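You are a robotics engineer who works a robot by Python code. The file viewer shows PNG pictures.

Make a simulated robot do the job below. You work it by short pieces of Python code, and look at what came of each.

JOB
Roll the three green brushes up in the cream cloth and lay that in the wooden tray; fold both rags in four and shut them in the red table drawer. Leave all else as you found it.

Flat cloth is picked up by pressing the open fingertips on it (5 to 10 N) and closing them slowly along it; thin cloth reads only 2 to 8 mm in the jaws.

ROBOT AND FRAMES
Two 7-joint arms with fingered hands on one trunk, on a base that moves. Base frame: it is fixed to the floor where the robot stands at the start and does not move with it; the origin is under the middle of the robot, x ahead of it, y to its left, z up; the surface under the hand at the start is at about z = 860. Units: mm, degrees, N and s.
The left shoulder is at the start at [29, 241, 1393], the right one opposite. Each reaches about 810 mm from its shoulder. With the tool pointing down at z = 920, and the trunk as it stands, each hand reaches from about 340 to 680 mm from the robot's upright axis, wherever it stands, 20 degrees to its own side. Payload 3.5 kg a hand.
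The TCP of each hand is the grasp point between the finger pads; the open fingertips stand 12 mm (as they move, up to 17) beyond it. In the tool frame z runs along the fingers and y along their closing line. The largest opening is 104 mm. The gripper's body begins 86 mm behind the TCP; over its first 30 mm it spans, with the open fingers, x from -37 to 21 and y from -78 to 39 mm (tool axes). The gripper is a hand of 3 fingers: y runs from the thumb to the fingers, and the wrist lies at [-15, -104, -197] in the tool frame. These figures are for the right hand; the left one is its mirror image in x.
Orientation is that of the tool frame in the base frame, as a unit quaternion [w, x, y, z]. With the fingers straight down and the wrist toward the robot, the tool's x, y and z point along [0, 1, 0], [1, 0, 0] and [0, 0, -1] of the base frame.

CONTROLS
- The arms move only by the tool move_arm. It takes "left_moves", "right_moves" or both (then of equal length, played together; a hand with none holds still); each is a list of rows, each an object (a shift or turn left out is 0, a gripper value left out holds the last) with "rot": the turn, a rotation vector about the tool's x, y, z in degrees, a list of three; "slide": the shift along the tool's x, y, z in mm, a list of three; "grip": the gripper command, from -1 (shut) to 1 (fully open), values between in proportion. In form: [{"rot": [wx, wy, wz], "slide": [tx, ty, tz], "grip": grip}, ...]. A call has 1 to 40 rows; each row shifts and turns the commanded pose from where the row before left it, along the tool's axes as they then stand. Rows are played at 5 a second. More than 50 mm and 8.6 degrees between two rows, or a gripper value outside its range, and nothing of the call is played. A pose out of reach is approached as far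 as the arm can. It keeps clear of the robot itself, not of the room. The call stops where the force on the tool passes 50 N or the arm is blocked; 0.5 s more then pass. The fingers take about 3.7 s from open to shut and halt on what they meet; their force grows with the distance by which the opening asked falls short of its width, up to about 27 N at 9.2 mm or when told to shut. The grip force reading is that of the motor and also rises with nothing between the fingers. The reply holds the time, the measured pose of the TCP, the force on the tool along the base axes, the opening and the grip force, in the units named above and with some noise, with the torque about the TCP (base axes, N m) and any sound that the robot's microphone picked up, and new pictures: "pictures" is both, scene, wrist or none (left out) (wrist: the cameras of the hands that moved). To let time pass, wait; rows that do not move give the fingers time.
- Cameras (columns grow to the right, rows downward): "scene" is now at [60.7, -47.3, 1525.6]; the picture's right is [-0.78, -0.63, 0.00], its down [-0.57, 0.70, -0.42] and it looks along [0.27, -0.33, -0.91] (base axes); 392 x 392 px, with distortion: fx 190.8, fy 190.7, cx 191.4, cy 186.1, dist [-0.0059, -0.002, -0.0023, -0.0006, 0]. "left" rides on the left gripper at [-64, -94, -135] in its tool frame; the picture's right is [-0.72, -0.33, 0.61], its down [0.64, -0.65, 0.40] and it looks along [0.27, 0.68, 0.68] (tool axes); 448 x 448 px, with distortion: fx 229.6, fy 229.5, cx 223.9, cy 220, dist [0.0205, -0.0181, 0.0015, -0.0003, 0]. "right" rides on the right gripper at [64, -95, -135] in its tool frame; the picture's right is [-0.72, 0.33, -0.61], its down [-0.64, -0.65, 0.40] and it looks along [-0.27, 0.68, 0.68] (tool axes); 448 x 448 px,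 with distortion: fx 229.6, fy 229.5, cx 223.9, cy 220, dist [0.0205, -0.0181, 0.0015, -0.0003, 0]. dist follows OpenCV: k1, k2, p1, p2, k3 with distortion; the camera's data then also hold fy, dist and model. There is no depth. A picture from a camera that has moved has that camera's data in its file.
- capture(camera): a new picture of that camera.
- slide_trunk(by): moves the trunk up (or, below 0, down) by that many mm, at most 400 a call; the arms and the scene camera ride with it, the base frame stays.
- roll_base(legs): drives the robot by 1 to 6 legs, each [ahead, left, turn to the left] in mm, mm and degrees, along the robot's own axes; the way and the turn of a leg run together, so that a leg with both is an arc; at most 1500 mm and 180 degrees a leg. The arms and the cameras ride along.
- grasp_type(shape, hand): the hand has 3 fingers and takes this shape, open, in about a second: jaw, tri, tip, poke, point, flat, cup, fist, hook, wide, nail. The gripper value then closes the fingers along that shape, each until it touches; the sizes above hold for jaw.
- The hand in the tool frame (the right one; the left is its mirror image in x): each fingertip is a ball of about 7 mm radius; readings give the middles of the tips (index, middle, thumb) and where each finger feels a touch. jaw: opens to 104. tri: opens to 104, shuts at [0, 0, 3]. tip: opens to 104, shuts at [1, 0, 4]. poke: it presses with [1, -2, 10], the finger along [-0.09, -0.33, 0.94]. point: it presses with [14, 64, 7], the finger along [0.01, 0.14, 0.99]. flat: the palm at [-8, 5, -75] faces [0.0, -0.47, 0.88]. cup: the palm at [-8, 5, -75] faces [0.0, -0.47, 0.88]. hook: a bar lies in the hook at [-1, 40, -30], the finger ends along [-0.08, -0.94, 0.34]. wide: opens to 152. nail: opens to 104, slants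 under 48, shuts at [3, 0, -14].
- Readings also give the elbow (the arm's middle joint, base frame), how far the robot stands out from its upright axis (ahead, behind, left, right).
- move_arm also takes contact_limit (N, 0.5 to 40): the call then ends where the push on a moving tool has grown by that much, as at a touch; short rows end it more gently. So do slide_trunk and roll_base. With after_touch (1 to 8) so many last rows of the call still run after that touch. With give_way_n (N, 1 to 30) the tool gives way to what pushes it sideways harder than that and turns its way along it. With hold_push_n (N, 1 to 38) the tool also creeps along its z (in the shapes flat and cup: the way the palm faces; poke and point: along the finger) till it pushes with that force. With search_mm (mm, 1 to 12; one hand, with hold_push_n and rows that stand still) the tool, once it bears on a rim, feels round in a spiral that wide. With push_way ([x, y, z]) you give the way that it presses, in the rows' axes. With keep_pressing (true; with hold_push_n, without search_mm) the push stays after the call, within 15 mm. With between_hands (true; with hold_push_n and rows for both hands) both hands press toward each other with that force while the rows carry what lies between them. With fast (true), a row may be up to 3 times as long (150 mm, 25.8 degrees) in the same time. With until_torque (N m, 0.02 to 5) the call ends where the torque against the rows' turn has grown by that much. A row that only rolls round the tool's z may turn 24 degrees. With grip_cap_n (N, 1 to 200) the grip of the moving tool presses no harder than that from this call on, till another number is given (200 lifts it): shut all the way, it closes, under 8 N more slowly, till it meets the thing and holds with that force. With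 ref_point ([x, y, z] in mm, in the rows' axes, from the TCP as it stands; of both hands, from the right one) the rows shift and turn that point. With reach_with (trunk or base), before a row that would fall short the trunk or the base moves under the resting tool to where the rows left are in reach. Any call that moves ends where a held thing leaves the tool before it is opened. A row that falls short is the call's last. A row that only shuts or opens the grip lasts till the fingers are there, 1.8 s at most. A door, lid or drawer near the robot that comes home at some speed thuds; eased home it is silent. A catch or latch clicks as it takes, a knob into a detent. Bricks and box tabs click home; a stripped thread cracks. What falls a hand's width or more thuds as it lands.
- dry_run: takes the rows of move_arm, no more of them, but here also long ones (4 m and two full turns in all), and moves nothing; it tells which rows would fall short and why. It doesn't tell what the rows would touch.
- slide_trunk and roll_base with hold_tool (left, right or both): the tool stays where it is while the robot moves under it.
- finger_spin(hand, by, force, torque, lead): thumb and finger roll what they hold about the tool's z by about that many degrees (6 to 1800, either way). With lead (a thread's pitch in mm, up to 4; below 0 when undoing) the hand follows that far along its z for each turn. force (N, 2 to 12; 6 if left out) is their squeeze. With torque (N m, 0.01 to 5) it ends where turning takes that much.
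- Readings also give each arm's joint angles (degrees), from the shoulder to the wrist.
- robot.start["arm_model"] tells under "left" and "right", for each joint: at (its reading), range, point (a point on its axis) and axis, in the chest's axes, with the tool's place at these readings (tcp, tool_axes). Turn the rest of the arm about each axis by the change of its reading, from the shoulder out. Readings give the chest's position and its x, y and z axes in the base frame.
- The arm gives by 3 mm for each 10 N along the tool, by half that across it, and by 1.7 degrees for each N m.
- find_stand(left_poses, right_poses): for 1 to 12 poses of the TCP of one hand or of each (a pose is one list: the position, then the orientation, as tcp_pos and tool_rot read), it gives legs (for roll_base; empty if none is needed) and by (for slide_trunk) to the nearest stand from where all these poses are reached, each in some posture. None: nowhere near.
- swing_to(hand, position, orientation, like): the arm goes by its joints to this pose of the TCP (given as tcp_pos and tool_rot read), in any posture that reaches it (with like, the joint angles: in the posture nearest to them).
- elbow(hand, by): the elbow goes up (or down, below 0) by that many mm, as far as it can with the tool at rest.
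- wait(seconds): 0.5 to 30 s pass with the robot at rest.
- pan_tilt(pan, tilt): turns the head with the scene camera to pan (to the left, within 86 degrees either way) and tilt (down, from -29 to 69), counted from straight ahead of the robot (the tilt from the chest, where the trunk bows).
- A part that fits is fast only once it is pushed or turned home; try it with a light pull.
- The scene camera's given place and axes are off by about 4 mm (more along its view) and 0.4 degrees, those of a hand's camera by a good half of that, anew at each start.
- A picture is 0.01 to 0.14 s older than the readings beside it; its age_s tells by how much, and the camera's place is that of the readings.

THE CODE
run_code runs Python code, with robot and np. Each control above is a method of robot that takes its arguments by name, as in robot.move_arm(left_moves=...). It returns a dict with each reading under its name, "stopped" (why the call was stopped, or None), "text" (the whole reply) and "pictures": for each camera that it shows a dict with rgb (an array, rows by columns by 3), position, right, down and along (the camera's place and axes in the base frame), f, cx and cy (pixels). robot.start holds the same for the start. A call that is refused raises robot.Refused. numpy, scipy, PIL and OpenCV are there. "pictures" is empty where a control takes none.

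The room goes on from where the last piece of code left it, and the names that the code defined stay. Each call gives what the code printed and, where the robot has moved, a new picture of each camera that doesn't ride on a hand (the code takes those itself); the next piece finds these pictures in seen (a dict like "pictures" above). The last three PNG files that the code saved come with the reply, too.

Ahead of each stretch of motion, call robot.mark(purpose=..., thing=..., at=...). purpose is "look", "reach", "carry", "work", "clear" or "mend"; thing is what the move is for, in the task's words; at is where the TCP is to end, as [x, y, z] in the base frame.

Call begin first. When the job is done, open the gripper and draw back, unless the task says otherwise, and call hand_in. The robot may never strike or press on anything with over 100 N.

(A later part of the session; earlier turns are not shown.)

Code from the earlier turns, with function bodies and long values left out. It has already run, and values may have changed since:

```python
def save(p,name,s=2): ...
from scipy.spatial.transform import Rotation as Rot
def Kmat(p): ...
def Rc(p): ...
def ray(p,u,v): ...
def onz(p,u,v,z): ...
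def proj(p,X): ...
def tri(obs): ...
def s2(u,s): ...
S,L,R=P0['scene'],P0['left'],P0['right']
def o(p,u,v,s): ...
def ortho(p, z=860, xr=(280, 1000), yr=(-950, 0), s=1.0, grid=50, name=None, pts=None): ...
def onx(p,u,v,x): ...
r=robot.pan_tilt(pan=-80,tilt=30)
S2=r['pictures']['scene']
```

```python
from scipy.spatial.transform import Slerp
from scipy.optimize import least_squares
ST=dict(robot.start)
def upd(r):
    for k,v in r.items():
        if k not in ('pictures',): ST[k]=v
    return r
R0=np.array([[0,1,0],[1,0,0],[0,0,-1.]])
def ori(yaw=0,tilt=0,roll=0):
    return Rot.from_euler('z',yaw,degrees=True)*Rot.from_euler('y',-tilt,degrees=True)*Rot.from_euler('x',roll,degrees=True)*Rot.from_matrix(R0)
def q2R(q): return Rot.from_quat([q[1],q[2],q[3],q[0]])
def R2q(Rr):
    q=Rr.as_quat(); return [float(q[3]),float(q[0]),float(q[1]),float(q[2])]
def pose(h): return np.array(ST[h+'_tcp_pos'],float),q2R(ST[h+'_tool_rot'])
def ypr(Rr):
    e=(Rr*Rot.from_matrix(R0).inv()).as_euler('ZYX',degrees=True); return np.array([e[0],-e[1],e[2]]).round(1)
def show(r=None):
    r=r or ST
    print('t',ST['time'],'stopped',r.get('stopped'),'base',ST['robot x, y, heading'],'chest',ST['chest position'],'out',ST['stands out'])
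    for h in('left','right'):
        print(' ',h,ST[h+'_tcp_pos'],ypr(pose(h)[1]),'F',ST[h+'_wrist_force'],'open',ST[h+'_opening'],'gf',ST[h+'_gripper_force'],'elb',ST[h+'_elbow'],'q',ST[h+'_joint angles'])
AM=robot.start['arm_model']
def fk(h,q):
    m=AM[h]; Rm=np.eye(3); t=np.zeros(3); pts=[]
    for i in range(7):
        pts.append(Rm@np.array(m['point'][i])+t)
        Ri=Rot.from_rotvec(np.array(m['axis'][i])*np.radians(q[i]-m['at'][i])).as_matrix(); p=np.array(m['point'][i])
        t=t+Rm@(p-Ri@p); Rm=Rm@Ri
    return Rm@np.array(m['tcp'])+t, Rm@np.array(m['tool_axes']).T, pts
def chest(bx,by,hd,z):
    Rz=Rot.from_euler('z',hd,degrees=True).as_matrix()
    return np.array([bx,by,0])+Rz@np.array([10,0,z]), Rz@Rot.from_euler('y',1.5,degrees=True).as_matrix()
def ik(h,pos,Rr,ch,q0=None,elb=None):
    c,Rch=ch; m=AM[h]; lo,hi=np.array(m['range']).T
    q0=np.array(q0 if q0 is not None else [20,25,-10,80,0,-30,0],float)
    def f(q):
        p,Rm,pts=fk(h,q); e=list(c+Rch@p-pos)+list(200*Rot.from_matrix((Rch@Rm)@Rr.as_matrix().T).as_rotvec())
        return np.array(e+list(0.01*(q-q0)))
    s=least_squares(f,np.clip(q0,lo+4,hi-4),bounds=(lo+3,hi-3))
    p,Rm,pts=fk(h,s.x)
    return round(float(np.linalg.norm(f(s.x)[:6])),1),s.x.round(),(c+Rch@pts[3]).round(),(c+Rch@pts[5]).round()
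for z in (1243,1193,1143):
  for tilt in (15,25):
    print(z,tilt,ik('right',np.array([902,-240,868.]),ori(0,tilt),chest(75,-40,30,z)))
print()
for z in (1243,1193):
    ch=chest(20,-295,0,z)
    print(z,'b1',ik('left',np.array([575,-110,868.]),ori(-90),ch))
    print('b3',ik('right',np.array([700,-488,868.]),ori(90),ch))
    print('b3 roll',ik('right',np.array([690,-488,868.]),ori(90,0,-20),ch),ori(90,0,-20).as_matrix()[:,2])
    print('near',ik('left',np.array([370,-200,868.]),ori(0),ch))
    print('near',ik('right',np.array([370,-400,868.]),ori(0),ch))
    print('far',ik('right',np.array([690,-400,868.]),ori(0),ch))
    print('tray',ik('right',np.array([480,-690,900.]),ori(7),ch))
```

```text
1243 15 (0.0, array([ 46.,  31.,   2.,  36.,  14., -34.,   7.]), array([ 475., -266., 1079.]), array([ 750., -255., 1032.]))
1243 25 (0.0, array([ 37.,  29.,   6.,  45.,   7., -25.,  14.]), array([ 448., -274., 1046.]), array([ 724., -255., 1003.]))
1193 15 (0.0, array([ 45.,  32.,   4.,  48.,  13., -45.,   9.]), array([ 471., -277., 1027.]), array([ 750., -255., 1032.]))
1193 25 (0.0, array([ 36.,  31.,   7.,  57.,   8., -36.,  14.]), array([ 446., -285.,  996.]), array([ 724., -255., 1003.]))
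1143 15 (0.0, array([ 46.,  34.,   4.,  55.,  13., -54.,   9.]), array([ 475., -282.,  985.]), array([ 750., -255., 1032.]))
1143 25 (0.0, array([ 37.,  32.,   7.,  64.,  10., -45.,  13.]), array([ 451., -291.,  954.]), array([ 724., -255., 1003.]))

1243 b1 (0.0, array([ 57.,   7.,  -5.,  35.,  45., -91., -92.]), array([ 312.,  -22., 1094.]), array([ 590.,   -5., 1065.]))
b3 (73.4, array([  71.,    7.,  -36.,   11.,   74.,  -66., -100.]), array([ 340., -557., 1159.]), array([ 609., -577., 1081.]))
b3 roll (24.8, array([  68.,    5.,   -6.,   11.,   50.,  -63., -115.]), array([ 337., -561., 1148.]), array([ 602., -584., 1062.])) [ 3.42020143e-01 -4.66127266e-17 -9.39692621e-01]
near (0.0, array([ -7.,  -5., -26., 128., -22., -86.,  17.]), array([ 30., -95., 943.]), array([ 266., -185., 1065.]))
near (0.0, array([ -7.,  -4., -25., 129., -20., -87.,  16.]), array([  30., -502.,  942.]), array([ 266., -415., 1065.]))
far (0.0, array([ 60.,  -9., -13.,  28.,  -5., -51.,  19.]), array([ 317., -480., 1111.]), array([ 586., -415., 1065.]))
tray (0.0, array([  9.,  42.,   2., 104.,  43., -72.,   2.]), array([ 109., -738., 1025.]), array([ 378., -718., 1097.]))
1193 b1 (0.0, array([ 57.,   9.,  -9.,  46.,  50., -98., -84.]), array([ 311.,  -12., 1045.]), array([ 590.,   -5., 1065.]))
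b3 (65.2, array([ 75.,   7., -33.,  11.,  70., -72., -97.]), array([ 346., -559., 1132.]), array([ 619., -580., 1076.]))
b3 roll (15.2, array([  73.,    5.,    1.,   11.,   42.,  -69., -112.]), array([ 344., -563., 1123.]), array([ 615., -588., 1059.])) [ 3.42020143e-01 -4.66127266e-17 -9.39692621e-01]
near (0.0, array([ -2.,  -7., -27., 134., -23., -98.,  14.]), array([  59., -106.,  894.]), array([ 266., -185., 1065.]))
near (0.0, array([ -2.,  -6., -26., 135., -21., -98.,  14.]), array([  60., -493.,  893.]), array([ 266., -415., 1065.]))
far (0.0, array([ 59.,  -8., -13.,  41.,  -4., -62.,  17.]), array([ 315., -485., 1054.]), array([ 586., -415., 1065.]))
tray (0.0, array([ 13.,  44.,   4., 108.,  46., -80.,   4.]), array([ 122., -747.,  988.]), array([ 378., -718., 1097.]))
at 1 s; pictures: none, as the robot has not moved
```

```python
def leg_to(x,y,hd):
    bx,by,h0=ST['robot x, y, heading']; dth=np.radians(hd-h0)
    d=Rot.from_euler('z',-(np.radians(h0)+dth/2)).apply([x-bx,y-by,0])[:2]
    if abs(dth)>1e-3: d=d*(dth/2)/np.sin(dth/2)
    return [float(d[0]),float(d[1]),float(hd-h0)]
robot.mark(purpose="reach",thing="far green brush",at=[554,-270,977])
r=upd(robot.roll_base(legs=[leg_to(75,-40,30)])); print(r['text'])
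r=upd(robot.slide_trunk(by=-150,hold_tool='both')); show(r)
r=upd(robot.pan_tilt(pan=-48,tilt=42)); S3=r['pictures']['scene']; save(S3,'a.png',3)
R3=robot.capture(camera='right')['pictures']['right']; save(R3,'b.png',2)
```

```text
time: 4.4
left_tcp_pos: [330.7, 87.8, 921.3]
left_tool_rot: [0.0, 0.494, 0.869, 0.0]
left_wrist_force: [0.1, -0.2, -0.5]
left_ft_torque: [0.04, -0.04, 0.01]
left_opening: 103.5
left_gripper_force: 0.1
left_shape: jaw
left_fingertips: [[-6.1, 57.4, 3.0], [10.6, 59.4, 3.8], [-0.6, -58.6, 2.2]]
left_joint angles: [9.4, 8.1, -68.9, 105.6, -24.2, -87.3, 68.2]
left_elbow: [16.0, 222.0, 1095.0]
right_tcp_pos: [560.7, -263.0, 977.3]
right_tool_rot: [0.0, 0.493, 0.87, -0.001]
right_wrist_force: [0.0, -0.1, 0.2]
right_ft_torque: [0.01, 0.02, 0.0]
right_opening: 103.7
right_gripper_force: 0.1
right_shape: jaw
right_fingertips: [[6.2, 58.2, 2.8], [-11.1, 58.5, 3.6], [0.9, -58.8, 2.1]]
right_joint angles: [-38.9, 46.9, 21.0, 118.2, 43.0, -47.0, 10.0]
right_elbow: [250.0, -482.0, 1224.0]
trunk travel left (down, up): [-488.0, 266.0]
robot x, y, heading: [79.4, -37.7, 30.8]
stands out: [380.0, 240.0, 320.0, 540.0]
chest position: [85.9, -35.2, 1393.5]
chest axes: [[0.8584, 0.5123, -0.026], [-0.5125, 0.8587, -0.0003], [0.0222, 0.0135, 0.9997]]
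head pan, tilt: [-80.0, 30.0]
t 5.3 stopped None base [79.6, -37.7, 30.9] chest [87.6, -34.7, 1380.5] out [380.0, 240.0, 320.0, 540.0]
  left [331.1, 87.9, 921.4] [30.9 -0.   0. ] F [-0.1, 0.0, -0.1] open 103.5 gf 0.1 elb [18.0, 222.0, 1082.0] q [9.7, 8.0, -68.6, 108.1, -24.1, -89.7, 66.9]
  right [561.2, -262.9, 977.3] [30.9 -0.1 -0.1] F [0.0, 0.0, 0.4] open 103.7 gf 0.2 elb [251.0, -485.0, 1217.0] q [-40.2, 47.5, 23.5, 120.3, 44.1, -48.6, 10.7]
at 7 s; pictures: scene, a.png, b.png
```

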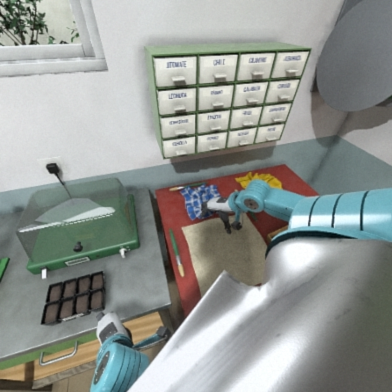

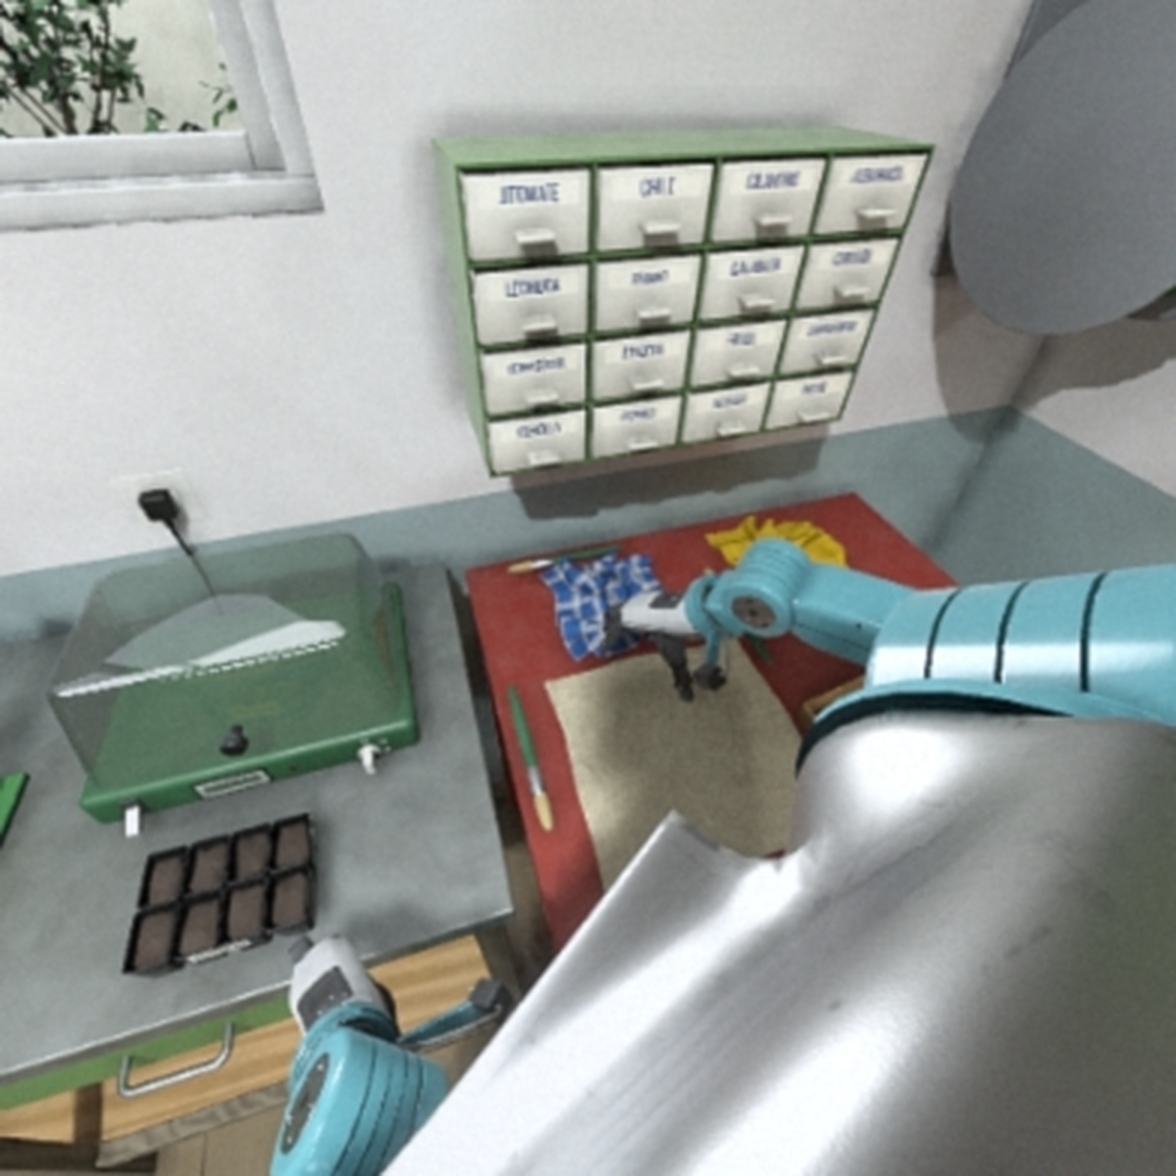

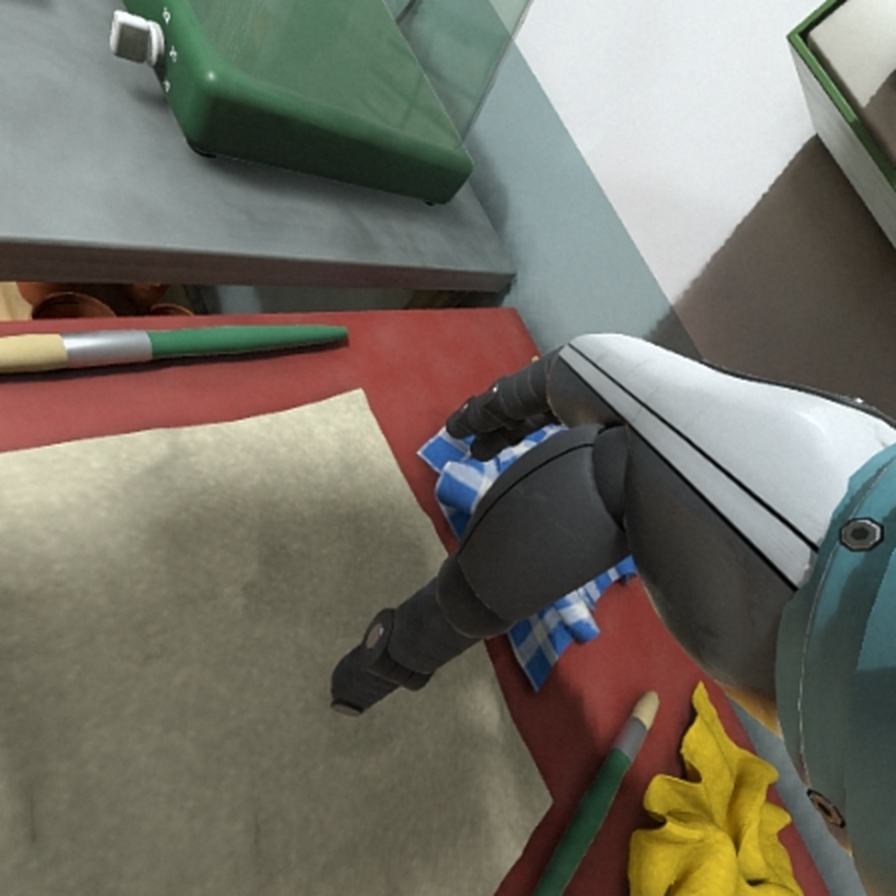

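```python
print(ST['text'][-600:]); 
def ease(n):
    if n<=2: return np.arange(1,n+1)/n
    w=np.ones(n); w[0]=0.55; w[-1]=0.55
    return np.cumsum(w)/w.sum()
def nrows(p0,r0,p1,r1,v=42,w=7.5):
    d=np.linalg.norm(p1-p0); a=np.degrees((r0.inv()*r1).magnitude())
    return max(d/v,a/w)
def build(paths,v=42,w=7.5,smooth=True,start=None):
    """paths: {hand:[(pos,Rot,grip or None[,nrows]),...]} equal number of waypoints -> rows"""
    hs=list(paths); K=len(paths[hs[0]]); cur={h:(start[h] if start else pose(h)) for h in hs}
    seq={h:[cur[h]] for h in hs}; gr={h:[] for h in hs}
    for k in range(K):
        need=max(nrows(*seq[h][-1],np.array(paths[h][k][0],float),paths[h][k][1],v,w) for h in hs)
        first,last=(k==0),(k==K-1)
        n=max(1,int(np.ceil(need+(0.45*(first+last) if (smooth and need>1) else 0))))
        n=max([n]+[paths[h][k][3] for h in hs if len(paths[h][k])>3])
        ww=np.ones(n)
        if smooth and n>=3:
            if first: ww[0]=0.55
            if last: ww[-1]=0.55
        ts=np.cumsum(ww)/ww.sum()
        for h in hs:
            p0,r0=seq[h][-1]; p1=np.array(paths[h][k][0],float); r1=paths[h][k][1]; dv=(r0.inv()*r1).as_rotvec()
            for t in ts:
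                seq[h].append((p0+(p1-p0)*t,r0*Rot.from_rotvec(dv*t))); gr[h].append(paths[h][k][2])
    out={}
    for h in hs:
        rows=[]
        for (pa,ra),(pb,rb),g in zip(seq[h][:-1],seq[h][1:],gr[h]):
            row={'rot':[float(x) for x in np.degrees((ra.inv()*rb).as_rotvec())],'slide':[float(x) for x in ra.inv().apply(pb-pa)]}
            if g is not None: row['grip']=float(g)
            rows.append(row)
        out[h+'_moves']=rows
    return out
def G(mm): return float(np.clip(mm/52.-1,-1,1))
def go(left=None,right=None,v=42,w=7.5,smooth=True,dry=False,quiet=False,**kw):
    paths={}
    if left: paths['left']=left
    if right: paths['right']=right
    rows=build(paths,v,w,smooth)
    if dry:
        r=robot.dry_run(**rows); print(len(list(rows.values())[0]),'rows;',r['text']); return r
    r=upd(robot.move_arm(**rows,**kw))
    if not quiet: show(r)
    extra=[l for l in r['text'].split('\n') if not any(l.startswith(k) for k in ('time','left_','right_','trunk tr','robot x','stands','chest','head pan'))]
    if extra: print('  >>',extra)
    return r
def cap(c): return robot.capture(camera=c)['pictures'][c]
def rel(x,y,z):
    bx,by,h=ST['robot x, y, heading']; return np.array([bx,by,0])+Rot.from_euler('z',h,degrees=True).apply([x,y,z])
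print(rel(370,230,1130), rel(370,230,980))
go(left=[(rel(370,230,1150),ori(30-20),None)],right=[([680,-250,1120],ori(0,15),G(50))],dry=True)
print('propagator',[onz(S3,s2(u,3),s2(v,3),870).round() for u,v in [(415,745),(95,820),(315,820),(315,925),(125,972)]])
ortho(S3,z=854,xr=(280,1000),yr=(-700,300),name='a.png',s=1.1)
```

```text
ight_wrist_force: [-0.1, 0.1, 0.5]
right_ft_torque: [-0.03, 0.02, -0.01]
right_opening: 103.7
right_gripper_force: 0.1
right_shape: jaw
right_fingertips: [[6.2, 58.2, 2.8], [-11.1, 58.5, 3.6], [0.9, -58.8, 2.1]]
right_joint angles: [-40.1, 47.5, 23.4, 120.3, 44.0, -48.5, 10.7]
right_elbow: [251.0, -485.0, 1217.0]
trunk travel left (down, up): [-475.0, 279.0]
robot x, y, heading: [79.6, -37.7, 30.9]
stands out: [380.0, 240.0, 320.0, 540.0]
chest position: [87.8, -34.7, 1380.5]
chest axes: [[0.8581, 0.5126, -0.0302], [-0.5128, 0.8585, 0.0], [0.0259, 0.0155, 0.9995]]
head pan, tilt: [-48.1, 41.9]
[ 278.96952714  349.66519158 1130.        ] [278.96952714 349.66519158 980.        ]
10 rows; every row is in reach
left fingertips at the last pose, as now bent (base frame): [[337.0, 354.0, 1147.0], [335.0, 371.0, 1146.0], [221.0, 339.0, 1149.0]]
right fingertips at the last pose, as now bent (base frame): [[736.0, -244.0, 1132.0], [738.0, -261.0, 1132.0], [623.0, -250.0, 1103.0]]
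propagator [array([613.,  30., 870.]), array([623., 398., 870.]), array([549., 151., 870.]), array([434., 149., 870.]), array([445., 326., 870.])]
at 7 s; pictures: scene, a.png
```

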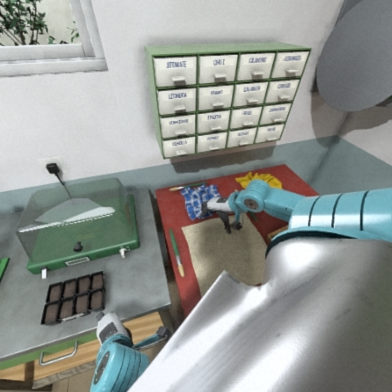

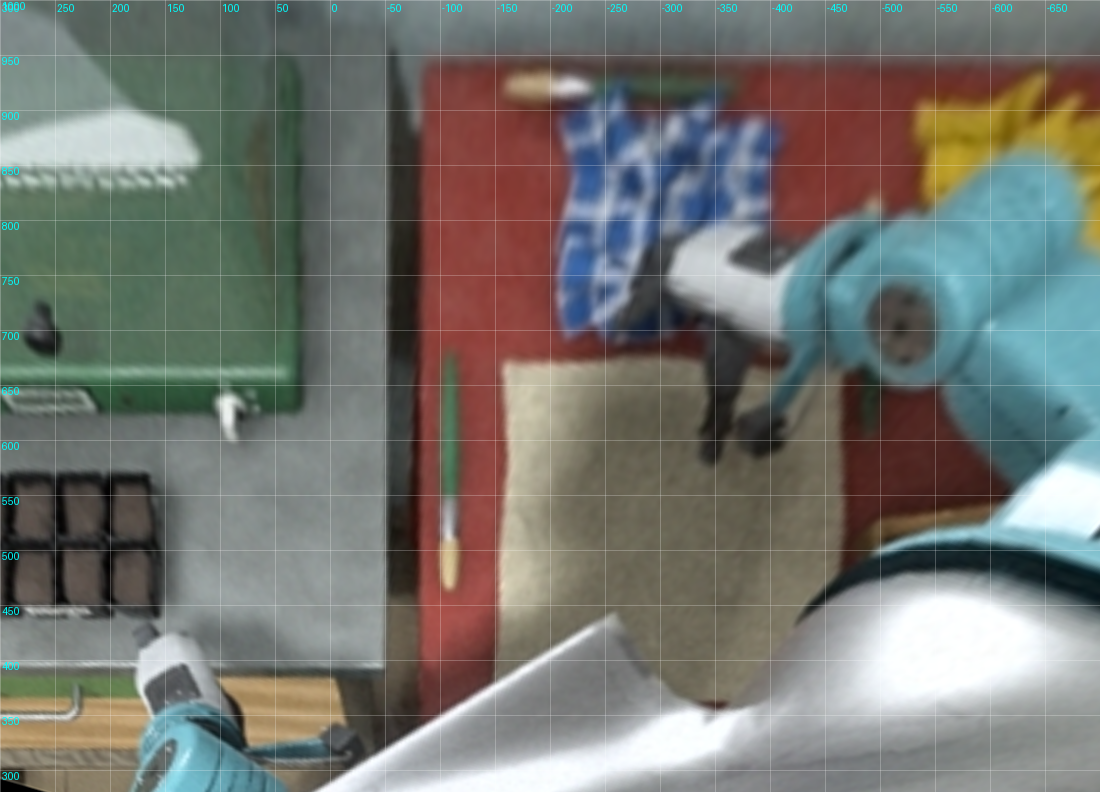

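```python
robot.mark(purpose="reach",thing="far green brush",at=[720,-270,965])
r=go(left=[(rel(390,200,1130),ori(31-25),None)],right=[([720,-270,965],ori(0,15),G(45))])
r=upd(robot.slide_trunk(by=-137,hold_tool='right')); show(r); print(r['text'][-250:])
R4=cap('right'); save(R4,'b.png',2); S4=cap('scene')
ortho(R4,z=862,xr=(640,1000),yr=(-450,-50),name='a.png',s=2.2)
```

```text
t 9.0 stopped None base [79.6, -37.7, 30.9] chest [87.7, -34.7, 1380.8] out [480.0, 240.0, 530.0, 570.0]
  left [311.3, 334.3, 1131.0] [6.2 0.2 0.1] F [0.3, -0.1, -0.2] open 103.5 gf 0.2 elb [-29.0, 429.0, 1205.0] q [28.6, 48.5, -27.6, 134.6, 46.5, -86.5, 28.8]
  right [720.1, -270.0, 965.1] [ 0.  15.3  0. ] F [-0.5, -0.5, 0.2] open 44.3 gf 0.0 elb [302.0, -373.0, 1123.0] q [-6.6, 30.4, 15.6, 97.4, 8.9, -48.2, 29.0]
  >> ["left joints allow a turn about the tool's z of: [220.0, -40.0]", "right joints allow a turn about the tool's z of: [190.0, -40.0]"]
t 11.6 stopped None base [79.6, -37.7, 30.9] chest [109.3, -21.8, 1243.2] out [480.0, 240.0, 540.0, 570.0]
  left [311.8, 334.6, 993.9] [6.2 0.3 0.2] F [0.0, 0.0, 0.2] open 103.5 gf 0.1 elb [-25.0, 447.0, 1076.0] q [30.7, 52.4, -28.0, 140.1, 46.8, -85.9, 33.0]
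  right [720.2, -269.9, 966.6] [ 0.  15.3  0. ] F [-0.1, 0.0, 0.1] open 44.3 gf 0.0 elb [339.0, -407.0, 1022.0] q [-6.1, 41.1, 26.2, 119.2, 21.4, -71.4, 30.7]
8.0, 416.0]
robot x, y, heading: [79.6, -37.7, 30.9]
stands out: [480.0, 240.0, 540.0, 570.0]
chest position: [109.3, -21.8, 1243.2]
chest axes: [[0.8542, 0.5103, -0.0996], [-0.5128, 0.8585, 0.0], [0.0855, 0.051, 0.995]]
head pan, tilt: [-48.1, 41.9]
at 12 s; pictures: scene, b.png, a.png
```

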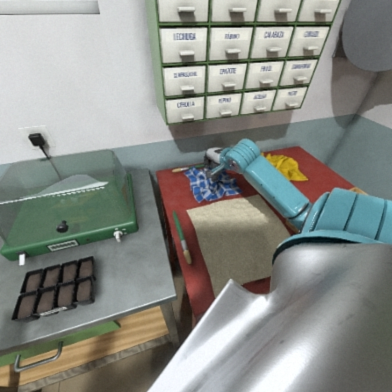

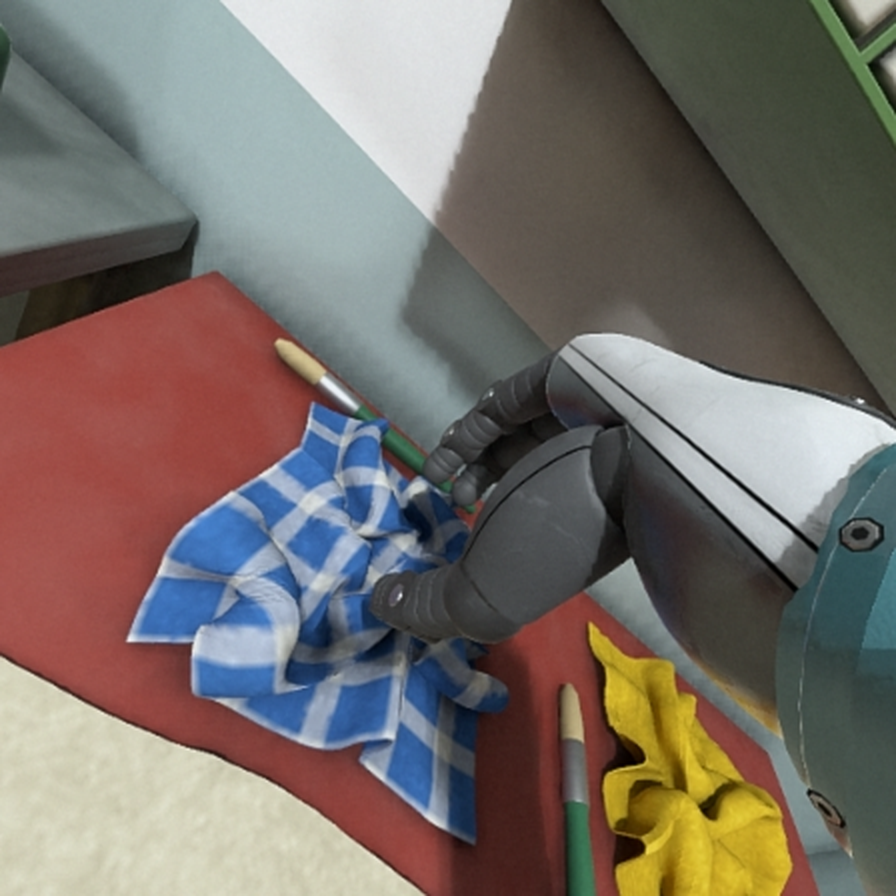

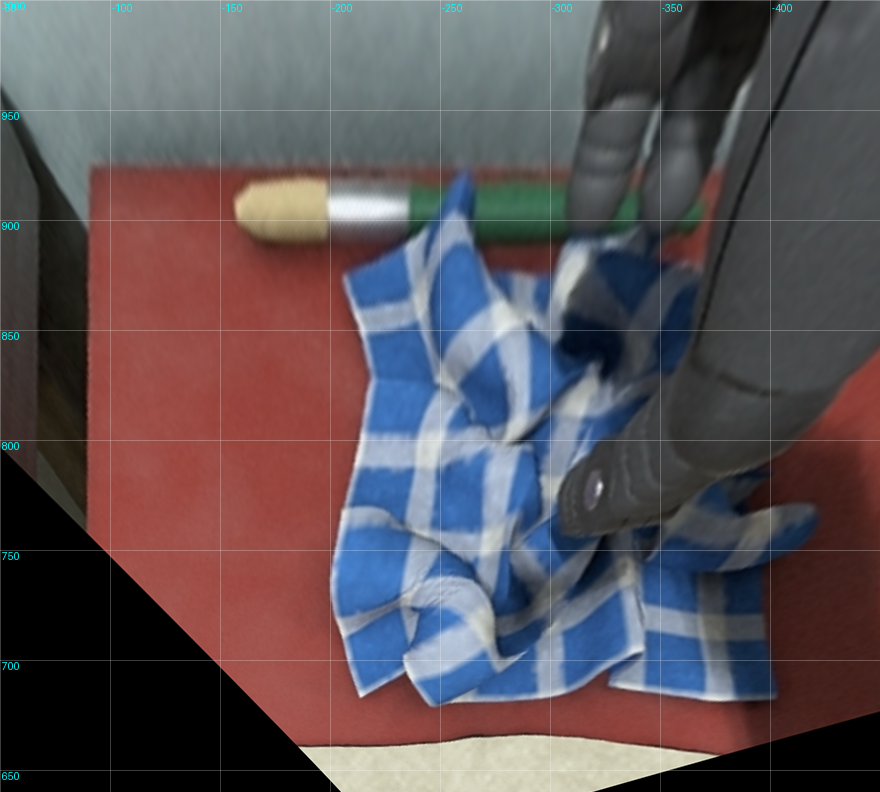

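```python
print(ST['right_fingertips'])
robot.mark(purpose="reach",thing="far green brush",at=[905,-283,869])
r=go(right=[([850,-281,925],ori(0,15),G(30)),([904,-283,898],ori(0,8),G(30))],v=35)
print(ST['right_fingertips'])
R5=cap('right'); save(R5,'b.png',2)
ortho(R5,z=862,xr=(800,980),yr=(-420,-120),name='a.png',s=3,grid=20)
```

```text
[[6.5, 28.5, 3.5], [-10.6, 30.1, 5.1], [0.3, -30.2, 2.2]]
t 13.7 stopped None base [79.0, -37.7, 30.8] chest [102.9, -21.4, 1243.6] out [620.0, 240.0, 550.0, 670.0]
  left [307.0, 334.5, 994.0] [6.1 0.5 0.1] F [0.0, 0.2, -0.2] open 103.5 gf 0.1 elb [-26.0, 447.0, 1075.0] q [30.6, 52.4, -28.0, 140.0, 46.7, -85.7, 32.9]
  right [897.0, -282.5, 904.9] [-0.1 10.4 -0.1] F [-37.2, 1.3, 14.0] open 25.1 gf 0.0 elb [484.0, -315.0, 1077.0] q [41.2, 42.5, -0.9, 52.3, 27.0, -48.2, 9.6]
  >> ["right joints allow a turn about the tool's z of: [50.0, -20.0]"]
[[5.4, 21.0, 4.4], [-11.8, 8.0, 0.9], [0.0, -22.9, 2.5]]
at 14 s; pictures: scene, b.png, a.png
```

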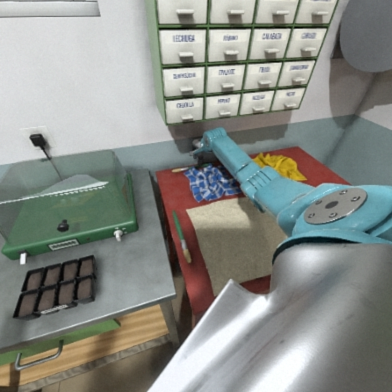

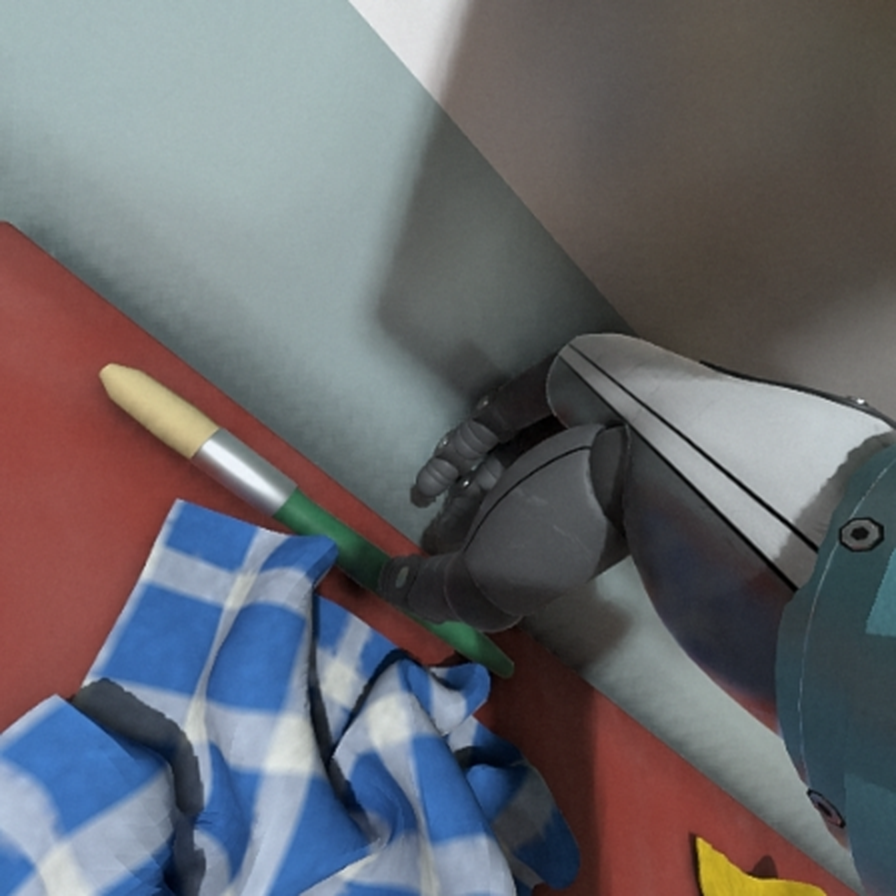

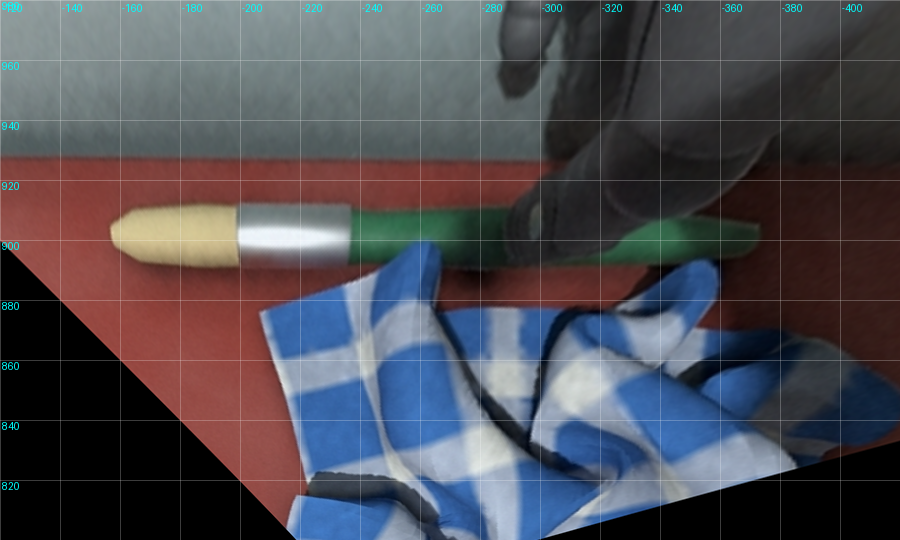

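```python
print(r['text'])
robot.mark(purpose="mend",thing="far green brush",at=[888,-283,900])
r=go(right=[([886,-283,900],ori(0,20),G(30))],v=20,w=6)
print(ST['right_fingertips'])
R6=cap('right'); save(R6,'b.png',2)
ortho(R6,z=862,xr=(800,980),yr=(-420,-120),name='a.png',s=3,grid=20)
```

```text
time: 13.7
left_tcp_pos: [307.0, 334.5, 994.0]
left_tool_rot: [0.002, 0.669, 0.744, 0.004]
left_wrist_force: [0.0, 0.2, -0.2]
left_ft_torque: [-0.03, -0.02, -0.02]
left_opening: 103.5
left_gripper_force: 0.1
left_shape: jaw
left_fingertips: [[-6.1, 57.4, 3.0], [10.6, 59.4, 3.8], [-0.6, -58.6, 2.2]]
left_joint angles: [30.6, 52.4, -28.0, 140.0, 46.7, -85.7, 32.9]
left_elbow: [-26.0, 447.0, 1075.0]
right_tcp_pos: [897.0, -282.5, 904.9]
right_tool_rot: [0.065, 0.705, 0.703, 0.063]
right_wrist_force: [-37.2, 1.3, 14.0]
right_ft_torque: [-0.14, -1.98, -0.3]
right_opening: 25.1
right_gripper_force: 0.0
right_shape: jaw
right_fingertips: [[5.4, 21.0, 4.4], [-11.8, 8.0, 0.9], [0.0, -22.9, 2.5]]
right_touch: [-, [-11.5, 48.5, -28.6], -]
right_joint angles: [41.2, 42.5, -0.9, 52.3, 27.0, -48.2, 9.6]
right_elbow: [484.0, -315.0, 1077.0]
right joints allow a turn about the tool's z of: [50.0, -20.0]
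trunk travel left (down, up): [-338.0, 416.0]
robot x, y, heading: [79.0, -37.7, 30.8]
stands out: [620.0, 240.0, 550.0, 670.0]
chest position: [102.9, -21.4, 1243.6]
chest axes: [[0.8551, 0.5096, -0.0953], [-0.5122, 0.8589, -0.0029], [0.0803, 0.0513, 0.9954]]
head pan, tilt: [-48.1, 41.9]
t 14.8 stopped None base [79.8, -37.7, 30.9] chest [108.4, -21.9, 1243.2] out [620.0, 240.0, 540.0, 670.0]
  left [310.9, 334.4, 993.8] [6.2 0.3 0.1] F [-0.2, -0.2, 0.1] open 103.5 gf 0.1 elb [-25.0, 447.0, 1075.0] q [30.7, 52.4, -28.0, 140.1, 46.8, -85.9, 33.0]
  right [890.0, -282.2, 888.7] [-0.1 18.1  0.2] F [-11.8, 0.5, -3.3] open 35.7 gf 0.1 elb [453.0, -331.9, 1047.0] q [29.2, 41.5, 3.8, 62.5, 22.6, -40.3, 16.1]
  >> ["right joints allow a turn about the tool's z of: [80.0, -50.0]"]
[[5.4, 21.0, 4.4], [-10.5, 32.1, 4.7], [0.5, -23.8, 2.4]]
at 15 s; pictures: scene, b.png, a.png
```

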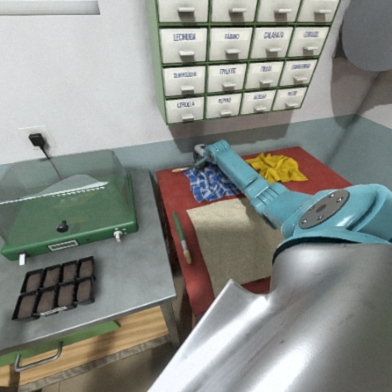

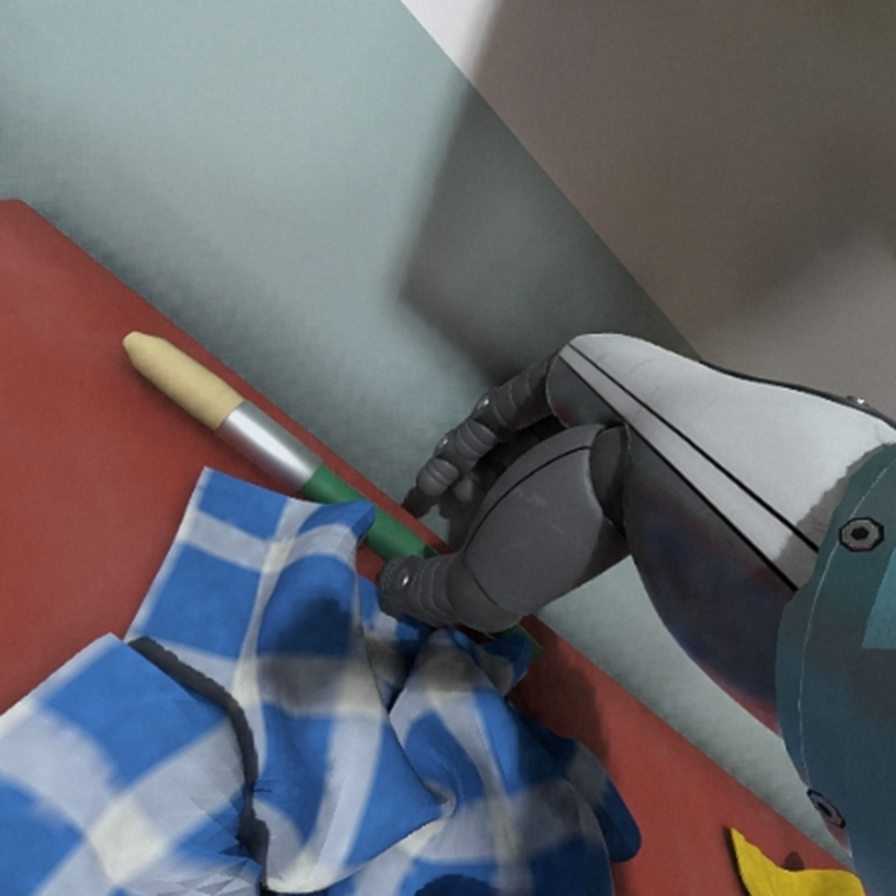

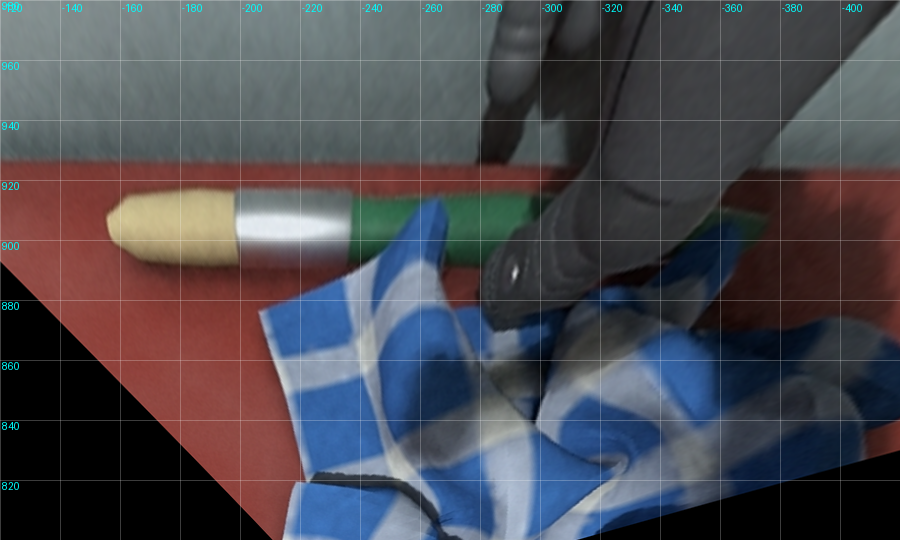

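```python
print([l for l in r['text'].split('\n') if l.startswith('right')])
print('tip',tri([o(R4,277,343,2),o(R5,103,370,2),o(R6,127,336,2),o(L,404,104,2),o(R,385,55,2)]))
print('rag corner',tri([o(R4,313,402,2),o(R5,178,498,2),o(R6,205,466,2)]))
print('table corner',tri([o(R4,217,270,2),o(R5,8,221,2),o(R6,20,198,2),o(R3,514,308,2),o(R,352,15,2),o(L,368,150,2)]))
print('cloth corner',tri([o(R3,361,388,2),o(R,271,76,2),o(L,469,149,2)]))
```

```text
['right_tcp_pos: [890.0, -282.2, 888.7]', 'right_tool_rot: [0.11, 0.699, 0.698, 0.112]', 'right_wrist_force: [-11.8, 0.5, -3.3]', 'right_ft_torque: [0.1, -0.32, 0.01]', 'right_opening: 35.7', 'right_gripper_force: 0.1', 'right_shape: jaw', 'right_fingertips: [[5.4, 21.0, 4.4], [-10.5, 32.1, 4.7], [0.5, -23.8, 2.4]]', 'right_touch: [-, [-10.9, 61.7, -32.6], -]', 'right_joint angles: [29.2, 41.5, 3.8, 62.5, 22.6, -40.3, 16.1]', 'right_elbow: [453.0, -331.9, 1047.0]', "right joints allow a turn about the tool's z of: [80.0, -50.0]"]
tip (array([ 898.9, -159.1,  864.1]), [0.4, 0.6, 1.8, 2.2, 0.3])
rag corner (array([ 877.6, -206.5,  859.9]), [0.3, 0.2, 0.5])
table corner (array([936.7, -87.1, 852.3]), [1.8, 0.4, 2.1, 3.7, 1.1, 3.3])
cloth corner (array([ 657.5, -155.6,  861.7]), [1.9, 1.4, 1.0])
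at 15 s; pictures: none, as the robot has not moved
```

```python
CMD={}
def integ(ps,rows):
    p,Rr=ps
    for row in rows:
        p=p+Rr.apply(row.get('slide',[0,0,0])); Rr=Rr*Rot.from_rotvec(np.radians(row.get('rot',[0,0,0])))
    return p,Rr
# rebuild the commanded pose of the right hand
_rows=build({'right':[([886,-283,900],ori(0,20),G(30))]},20,6,start={'right':(np.array([897.0,-282.5,904.9]),q2R([0.065,0.705,0.703,0.063]))})['right_moves']
CMD['right']=integ((np.array([904,-283,898.]),ori(0,8)),_rows); print(CMD['right'][0],ypr(CMD['right'][1]))
def cur(h):
    if h in CMD and np.linalg.norm(ST[h+'_wrist_force'])>2.5: return CMD[h]
    return pose(h)
def go(left=None,right=None,v=42,w=7.5,smooth=True,dry=False,quiet=False,**kw):
    paths={}
    if left: paths['left']=left
    if right: paths['right']=right
    st={h:cur(h) for h in paths}
    rows=build(paths,v,w,smooth,start=st)
    if dry:
        r=robot.dry_run(**rows); print(len(list(rows.values())[0]),'rows;',r['text']); return r
    r=upd(robot.move_arm(**rows,**kw))
    for h in paths:
        if r['stopped'] or 'hold_push_n' in kw or 'give_way_n' in kw: CMD.pop(h,None)
        else: CMD[h]=integ(st[h],rows[h+'_moves'])
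    if not quiet: show(r)
    skip=('time','left_tcp','left_tool','left_wrist','left_ft','left_open','left_grip','left_shape','left_finger','left_joint','left_elbow','right_tcp','right_tool','right_wrist','right_ft','right_open','right_grip','right_shape','right_finger','right_joint','right_elbow','trunk tr','robot x','stands','chest','head pan','left joints allow','right joints allow')
    extra=[l for l in r['text'].split('\n') if not l.startswith(skip)]
    if extra: print('  >>',extra)
    return r
r=go(right=[([888,-283,894],ori(0,23),G(26),4)]); print(ST['right_fingertips'])
```

```text
[ 892.80683453 -283.52125616  893.56138099] [ 0.1 17.6  0.2]
t 16.0 stopped None base [79.6, -37.7, 30.9] chest [109.1, -21.9, 1243.2] out [610.0, 240.0, 540.0, 660.0]
  left [311.6, 334.3, 993.3] [6.2 0.2 0.1] F [0.1, -0.2, 0.1] open 103.5 gf 0.0 elb [-25.0, 447.0, 1075.0] q [30.6, 52.4, -28.0, 140.0, 46.7, -85.8, 33.0]
  right [887.3, -283.2, 892.1] [ 0.1 22.6  0.1] F [-0.4, -0.8, 0.1] open 24.9 gf 0.0 elb [438.0, -337.0, 1036.0] q [24.7, 40.5, 6.5, 66.9, 19.0, -36.5, 18.8]
[[6.2, 19.4, 4.1], [-10.9, 21.1, 3.1], [0.4, -20.8, 2.3]]
at 16 s; pictures: scene
```

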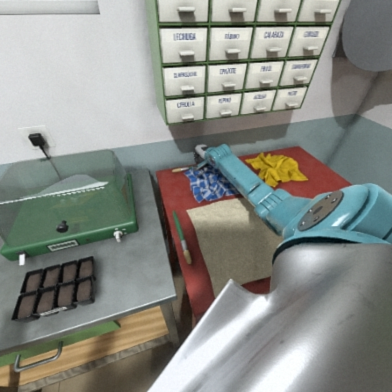

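```python
robot.mark(purpose="reach",thing="far green brush",at=[898,-283,873])
r=go(right=[([897.5,-283,886],ori(0,23),G(26)),([897.5,-283,868],ori(0,23),G(26))],v=3,contact_limit=3.5)
print(ST['right_fingertips'])
R7=cap('right'); save(R7,'b.png',2)
```

```text
t 18.4 stopped stopped in row 10 (right hand): the force on the tool changed by as much as was asked; the commanded pose now lies on the row's line, as far along as the tool got base [79.6, -37.7, 30.9] chest [108.9, -21.8, 1243.2] out [620.0, 240.0, 540.0, 670.0]
  left [311.4, 334.4, 993.2] [6.2 0.2 0.1] F [0.1, -0.1, 0.1] open 103.5 gf 0.0 elb [-25.0, 447.0, 1075.0] q [30.6, 52.4, -28.0, 140.0, 46.7, -85.8, 33.0]
  right [897.4, -282.9, 881.3] [ 0.2 23.1 -0.1] F [0.1, 0.1, 2.1] open 25.3 gf 0.0 elb [446.0, -327.0, 1038.0] q [27.7, 39.8, 4.9, 61.0, 19.1, -32.6, 17.2]
  >> ["stopped in row 10 (right hand): the force on the tool changed by as much as was asked; the commanded pose now lies on the row's line, as far along as the tool got"]
[[6.2, 20.1, 4.0], [-10.8, 20.6, 3.7], [0.1, -19.4, 2.3]]
at 18 s; pictures: scene, b.png
```

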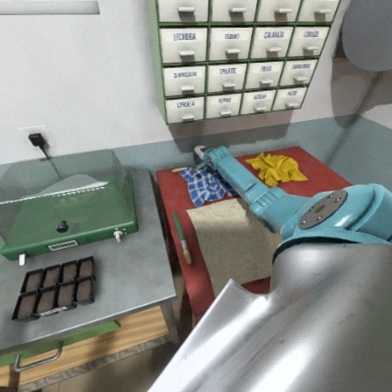

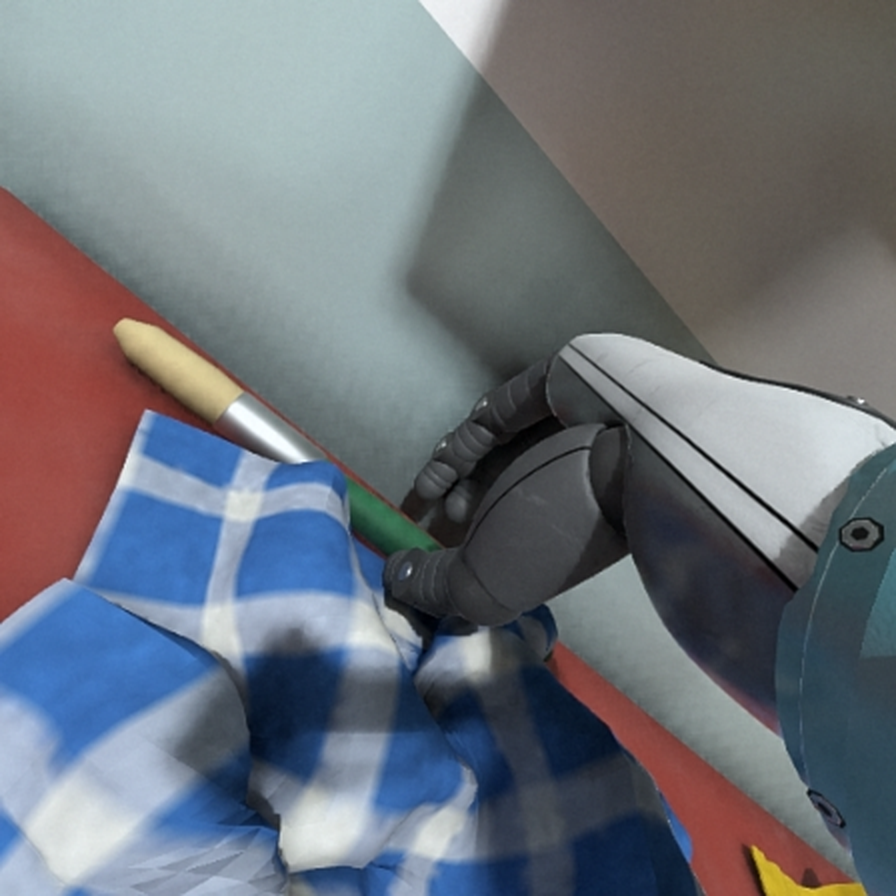

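```python
r=go(right=[([897.5,-283,871],ori(0,23),G(26))],v=2,contact_limit=6)
print(ST['right_fingertips'],ST['right_ft_torque'])
R7=cap('right'); save(R7,'b.png',2)
```

```text
t 20.0 stopped stopped in row 5 (right hand): the force on the tool changed by as much as was asked; the commanded pose now lies on the row's line, as far along as the tool got base [79.6, -37.7, 30.9] chest [108.8, -21.7, 1243.2] out [620.0, 240.0, 540.0, 670.0]
  left [311.3, 334.5, 993.3] [6.2 0.2 0.1] F [-0.3, -0.3, -0.1] open 103.5 gf 0.0 elb [-25.0, 447.0, 1075.0] q [30.6, 52.4, -28.0, 140.0, 46.7, -85.8, 33.0]
  right [897.3, -283.0, 881.2] [-0.3 23.2 -0.1] F [0.0, -0.2, 3.7] open 27.4 gf 0.1 elb [446.0, -326.0, 1037.0] q [27.7, 39.3, 5.3, 61.1, 17.9, -32.8, 17.8]
  >> ["stopped in row 5 (right hand): the force on the tool changed by as much as was asked; the commanded pose now lies on the row's line, as far along as the tool got"]
[[6.2, 20.1, 4.0], [-10.8, 20.6, 3.7], [0.2, -20.5, 2.2]] [0.1, 0.06, 0.01]
at 20 s; pictures: scene, b.png
```

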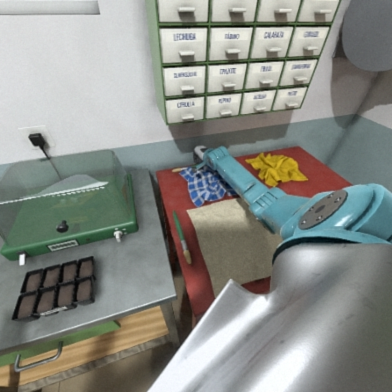

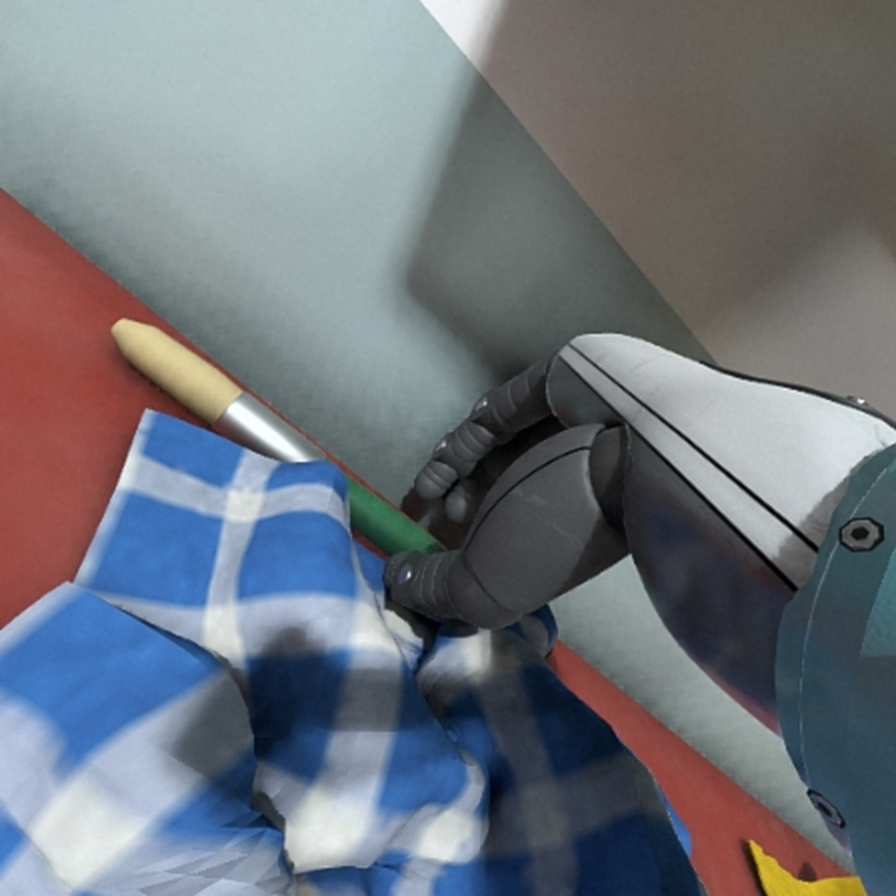

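```python
robot.mark(purpose="mend",thing="far green brush",at=[898,-192,875])
r=go(right=[([896,-278,906],ori(0,23),G(26)),([896,-200,906],ori(0,22),G(26)),([897.5,-192,886],ori(0,21),G(26))],v=30,quiet=True)
R8=cap('right')
r=go(right=[([897.5,-192,868],ori(0,21),G(26))],v=3,contact_limit=4)
print(ST['right_fingertips'],ST['right_ft_torque'])
R9=cap('right'); save(R9,'b.png',2)
```

```text
t 22.9 stopped stopped in row 4 (right hand): the force on the tool changed by as much as was asked; the commanded pose now lies on the row's line, as far along as the tool got base [79.6, -37.7, 30.9] chest [109.0, -21.8, 1243.2] out [660.0, 240.0, 540.0, 590.0]
  left [311.4, 334.4, 993.3] [6.2 0.2 0.1] F [-0.1, 0.2, 0.5] open 103.5 gf 0.0 elb [-25.0, 447.0, 1075.0] q [30.6, 52.4, -28.0, 140.0, 46.7, -85.8, 33.0]
  right [896.8, -192.1, 880.6] [ 0.1 21.3 -0.1] F [-0.3, -0.5, -0.1] open 27.7 gf 0.1 elb [456.0, -272.0, 1026.0] q [34.2, 30.0, 2.4, 63.1, 3.9, -40.2, 24.7]
  >> ["stopped in row 4 (right hand): the force on the tool changed by as much as was asked; the commanded pose now lies on the row's line, as far along as the tool got"]
[[6.2, 20.1, 4.0], [-10.8, 20.6, 3.7], [-0.1, -20.5, 2.9]] [0.11, -0.04, 0.05]
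at 23 s; pictures: scene, b.png
```

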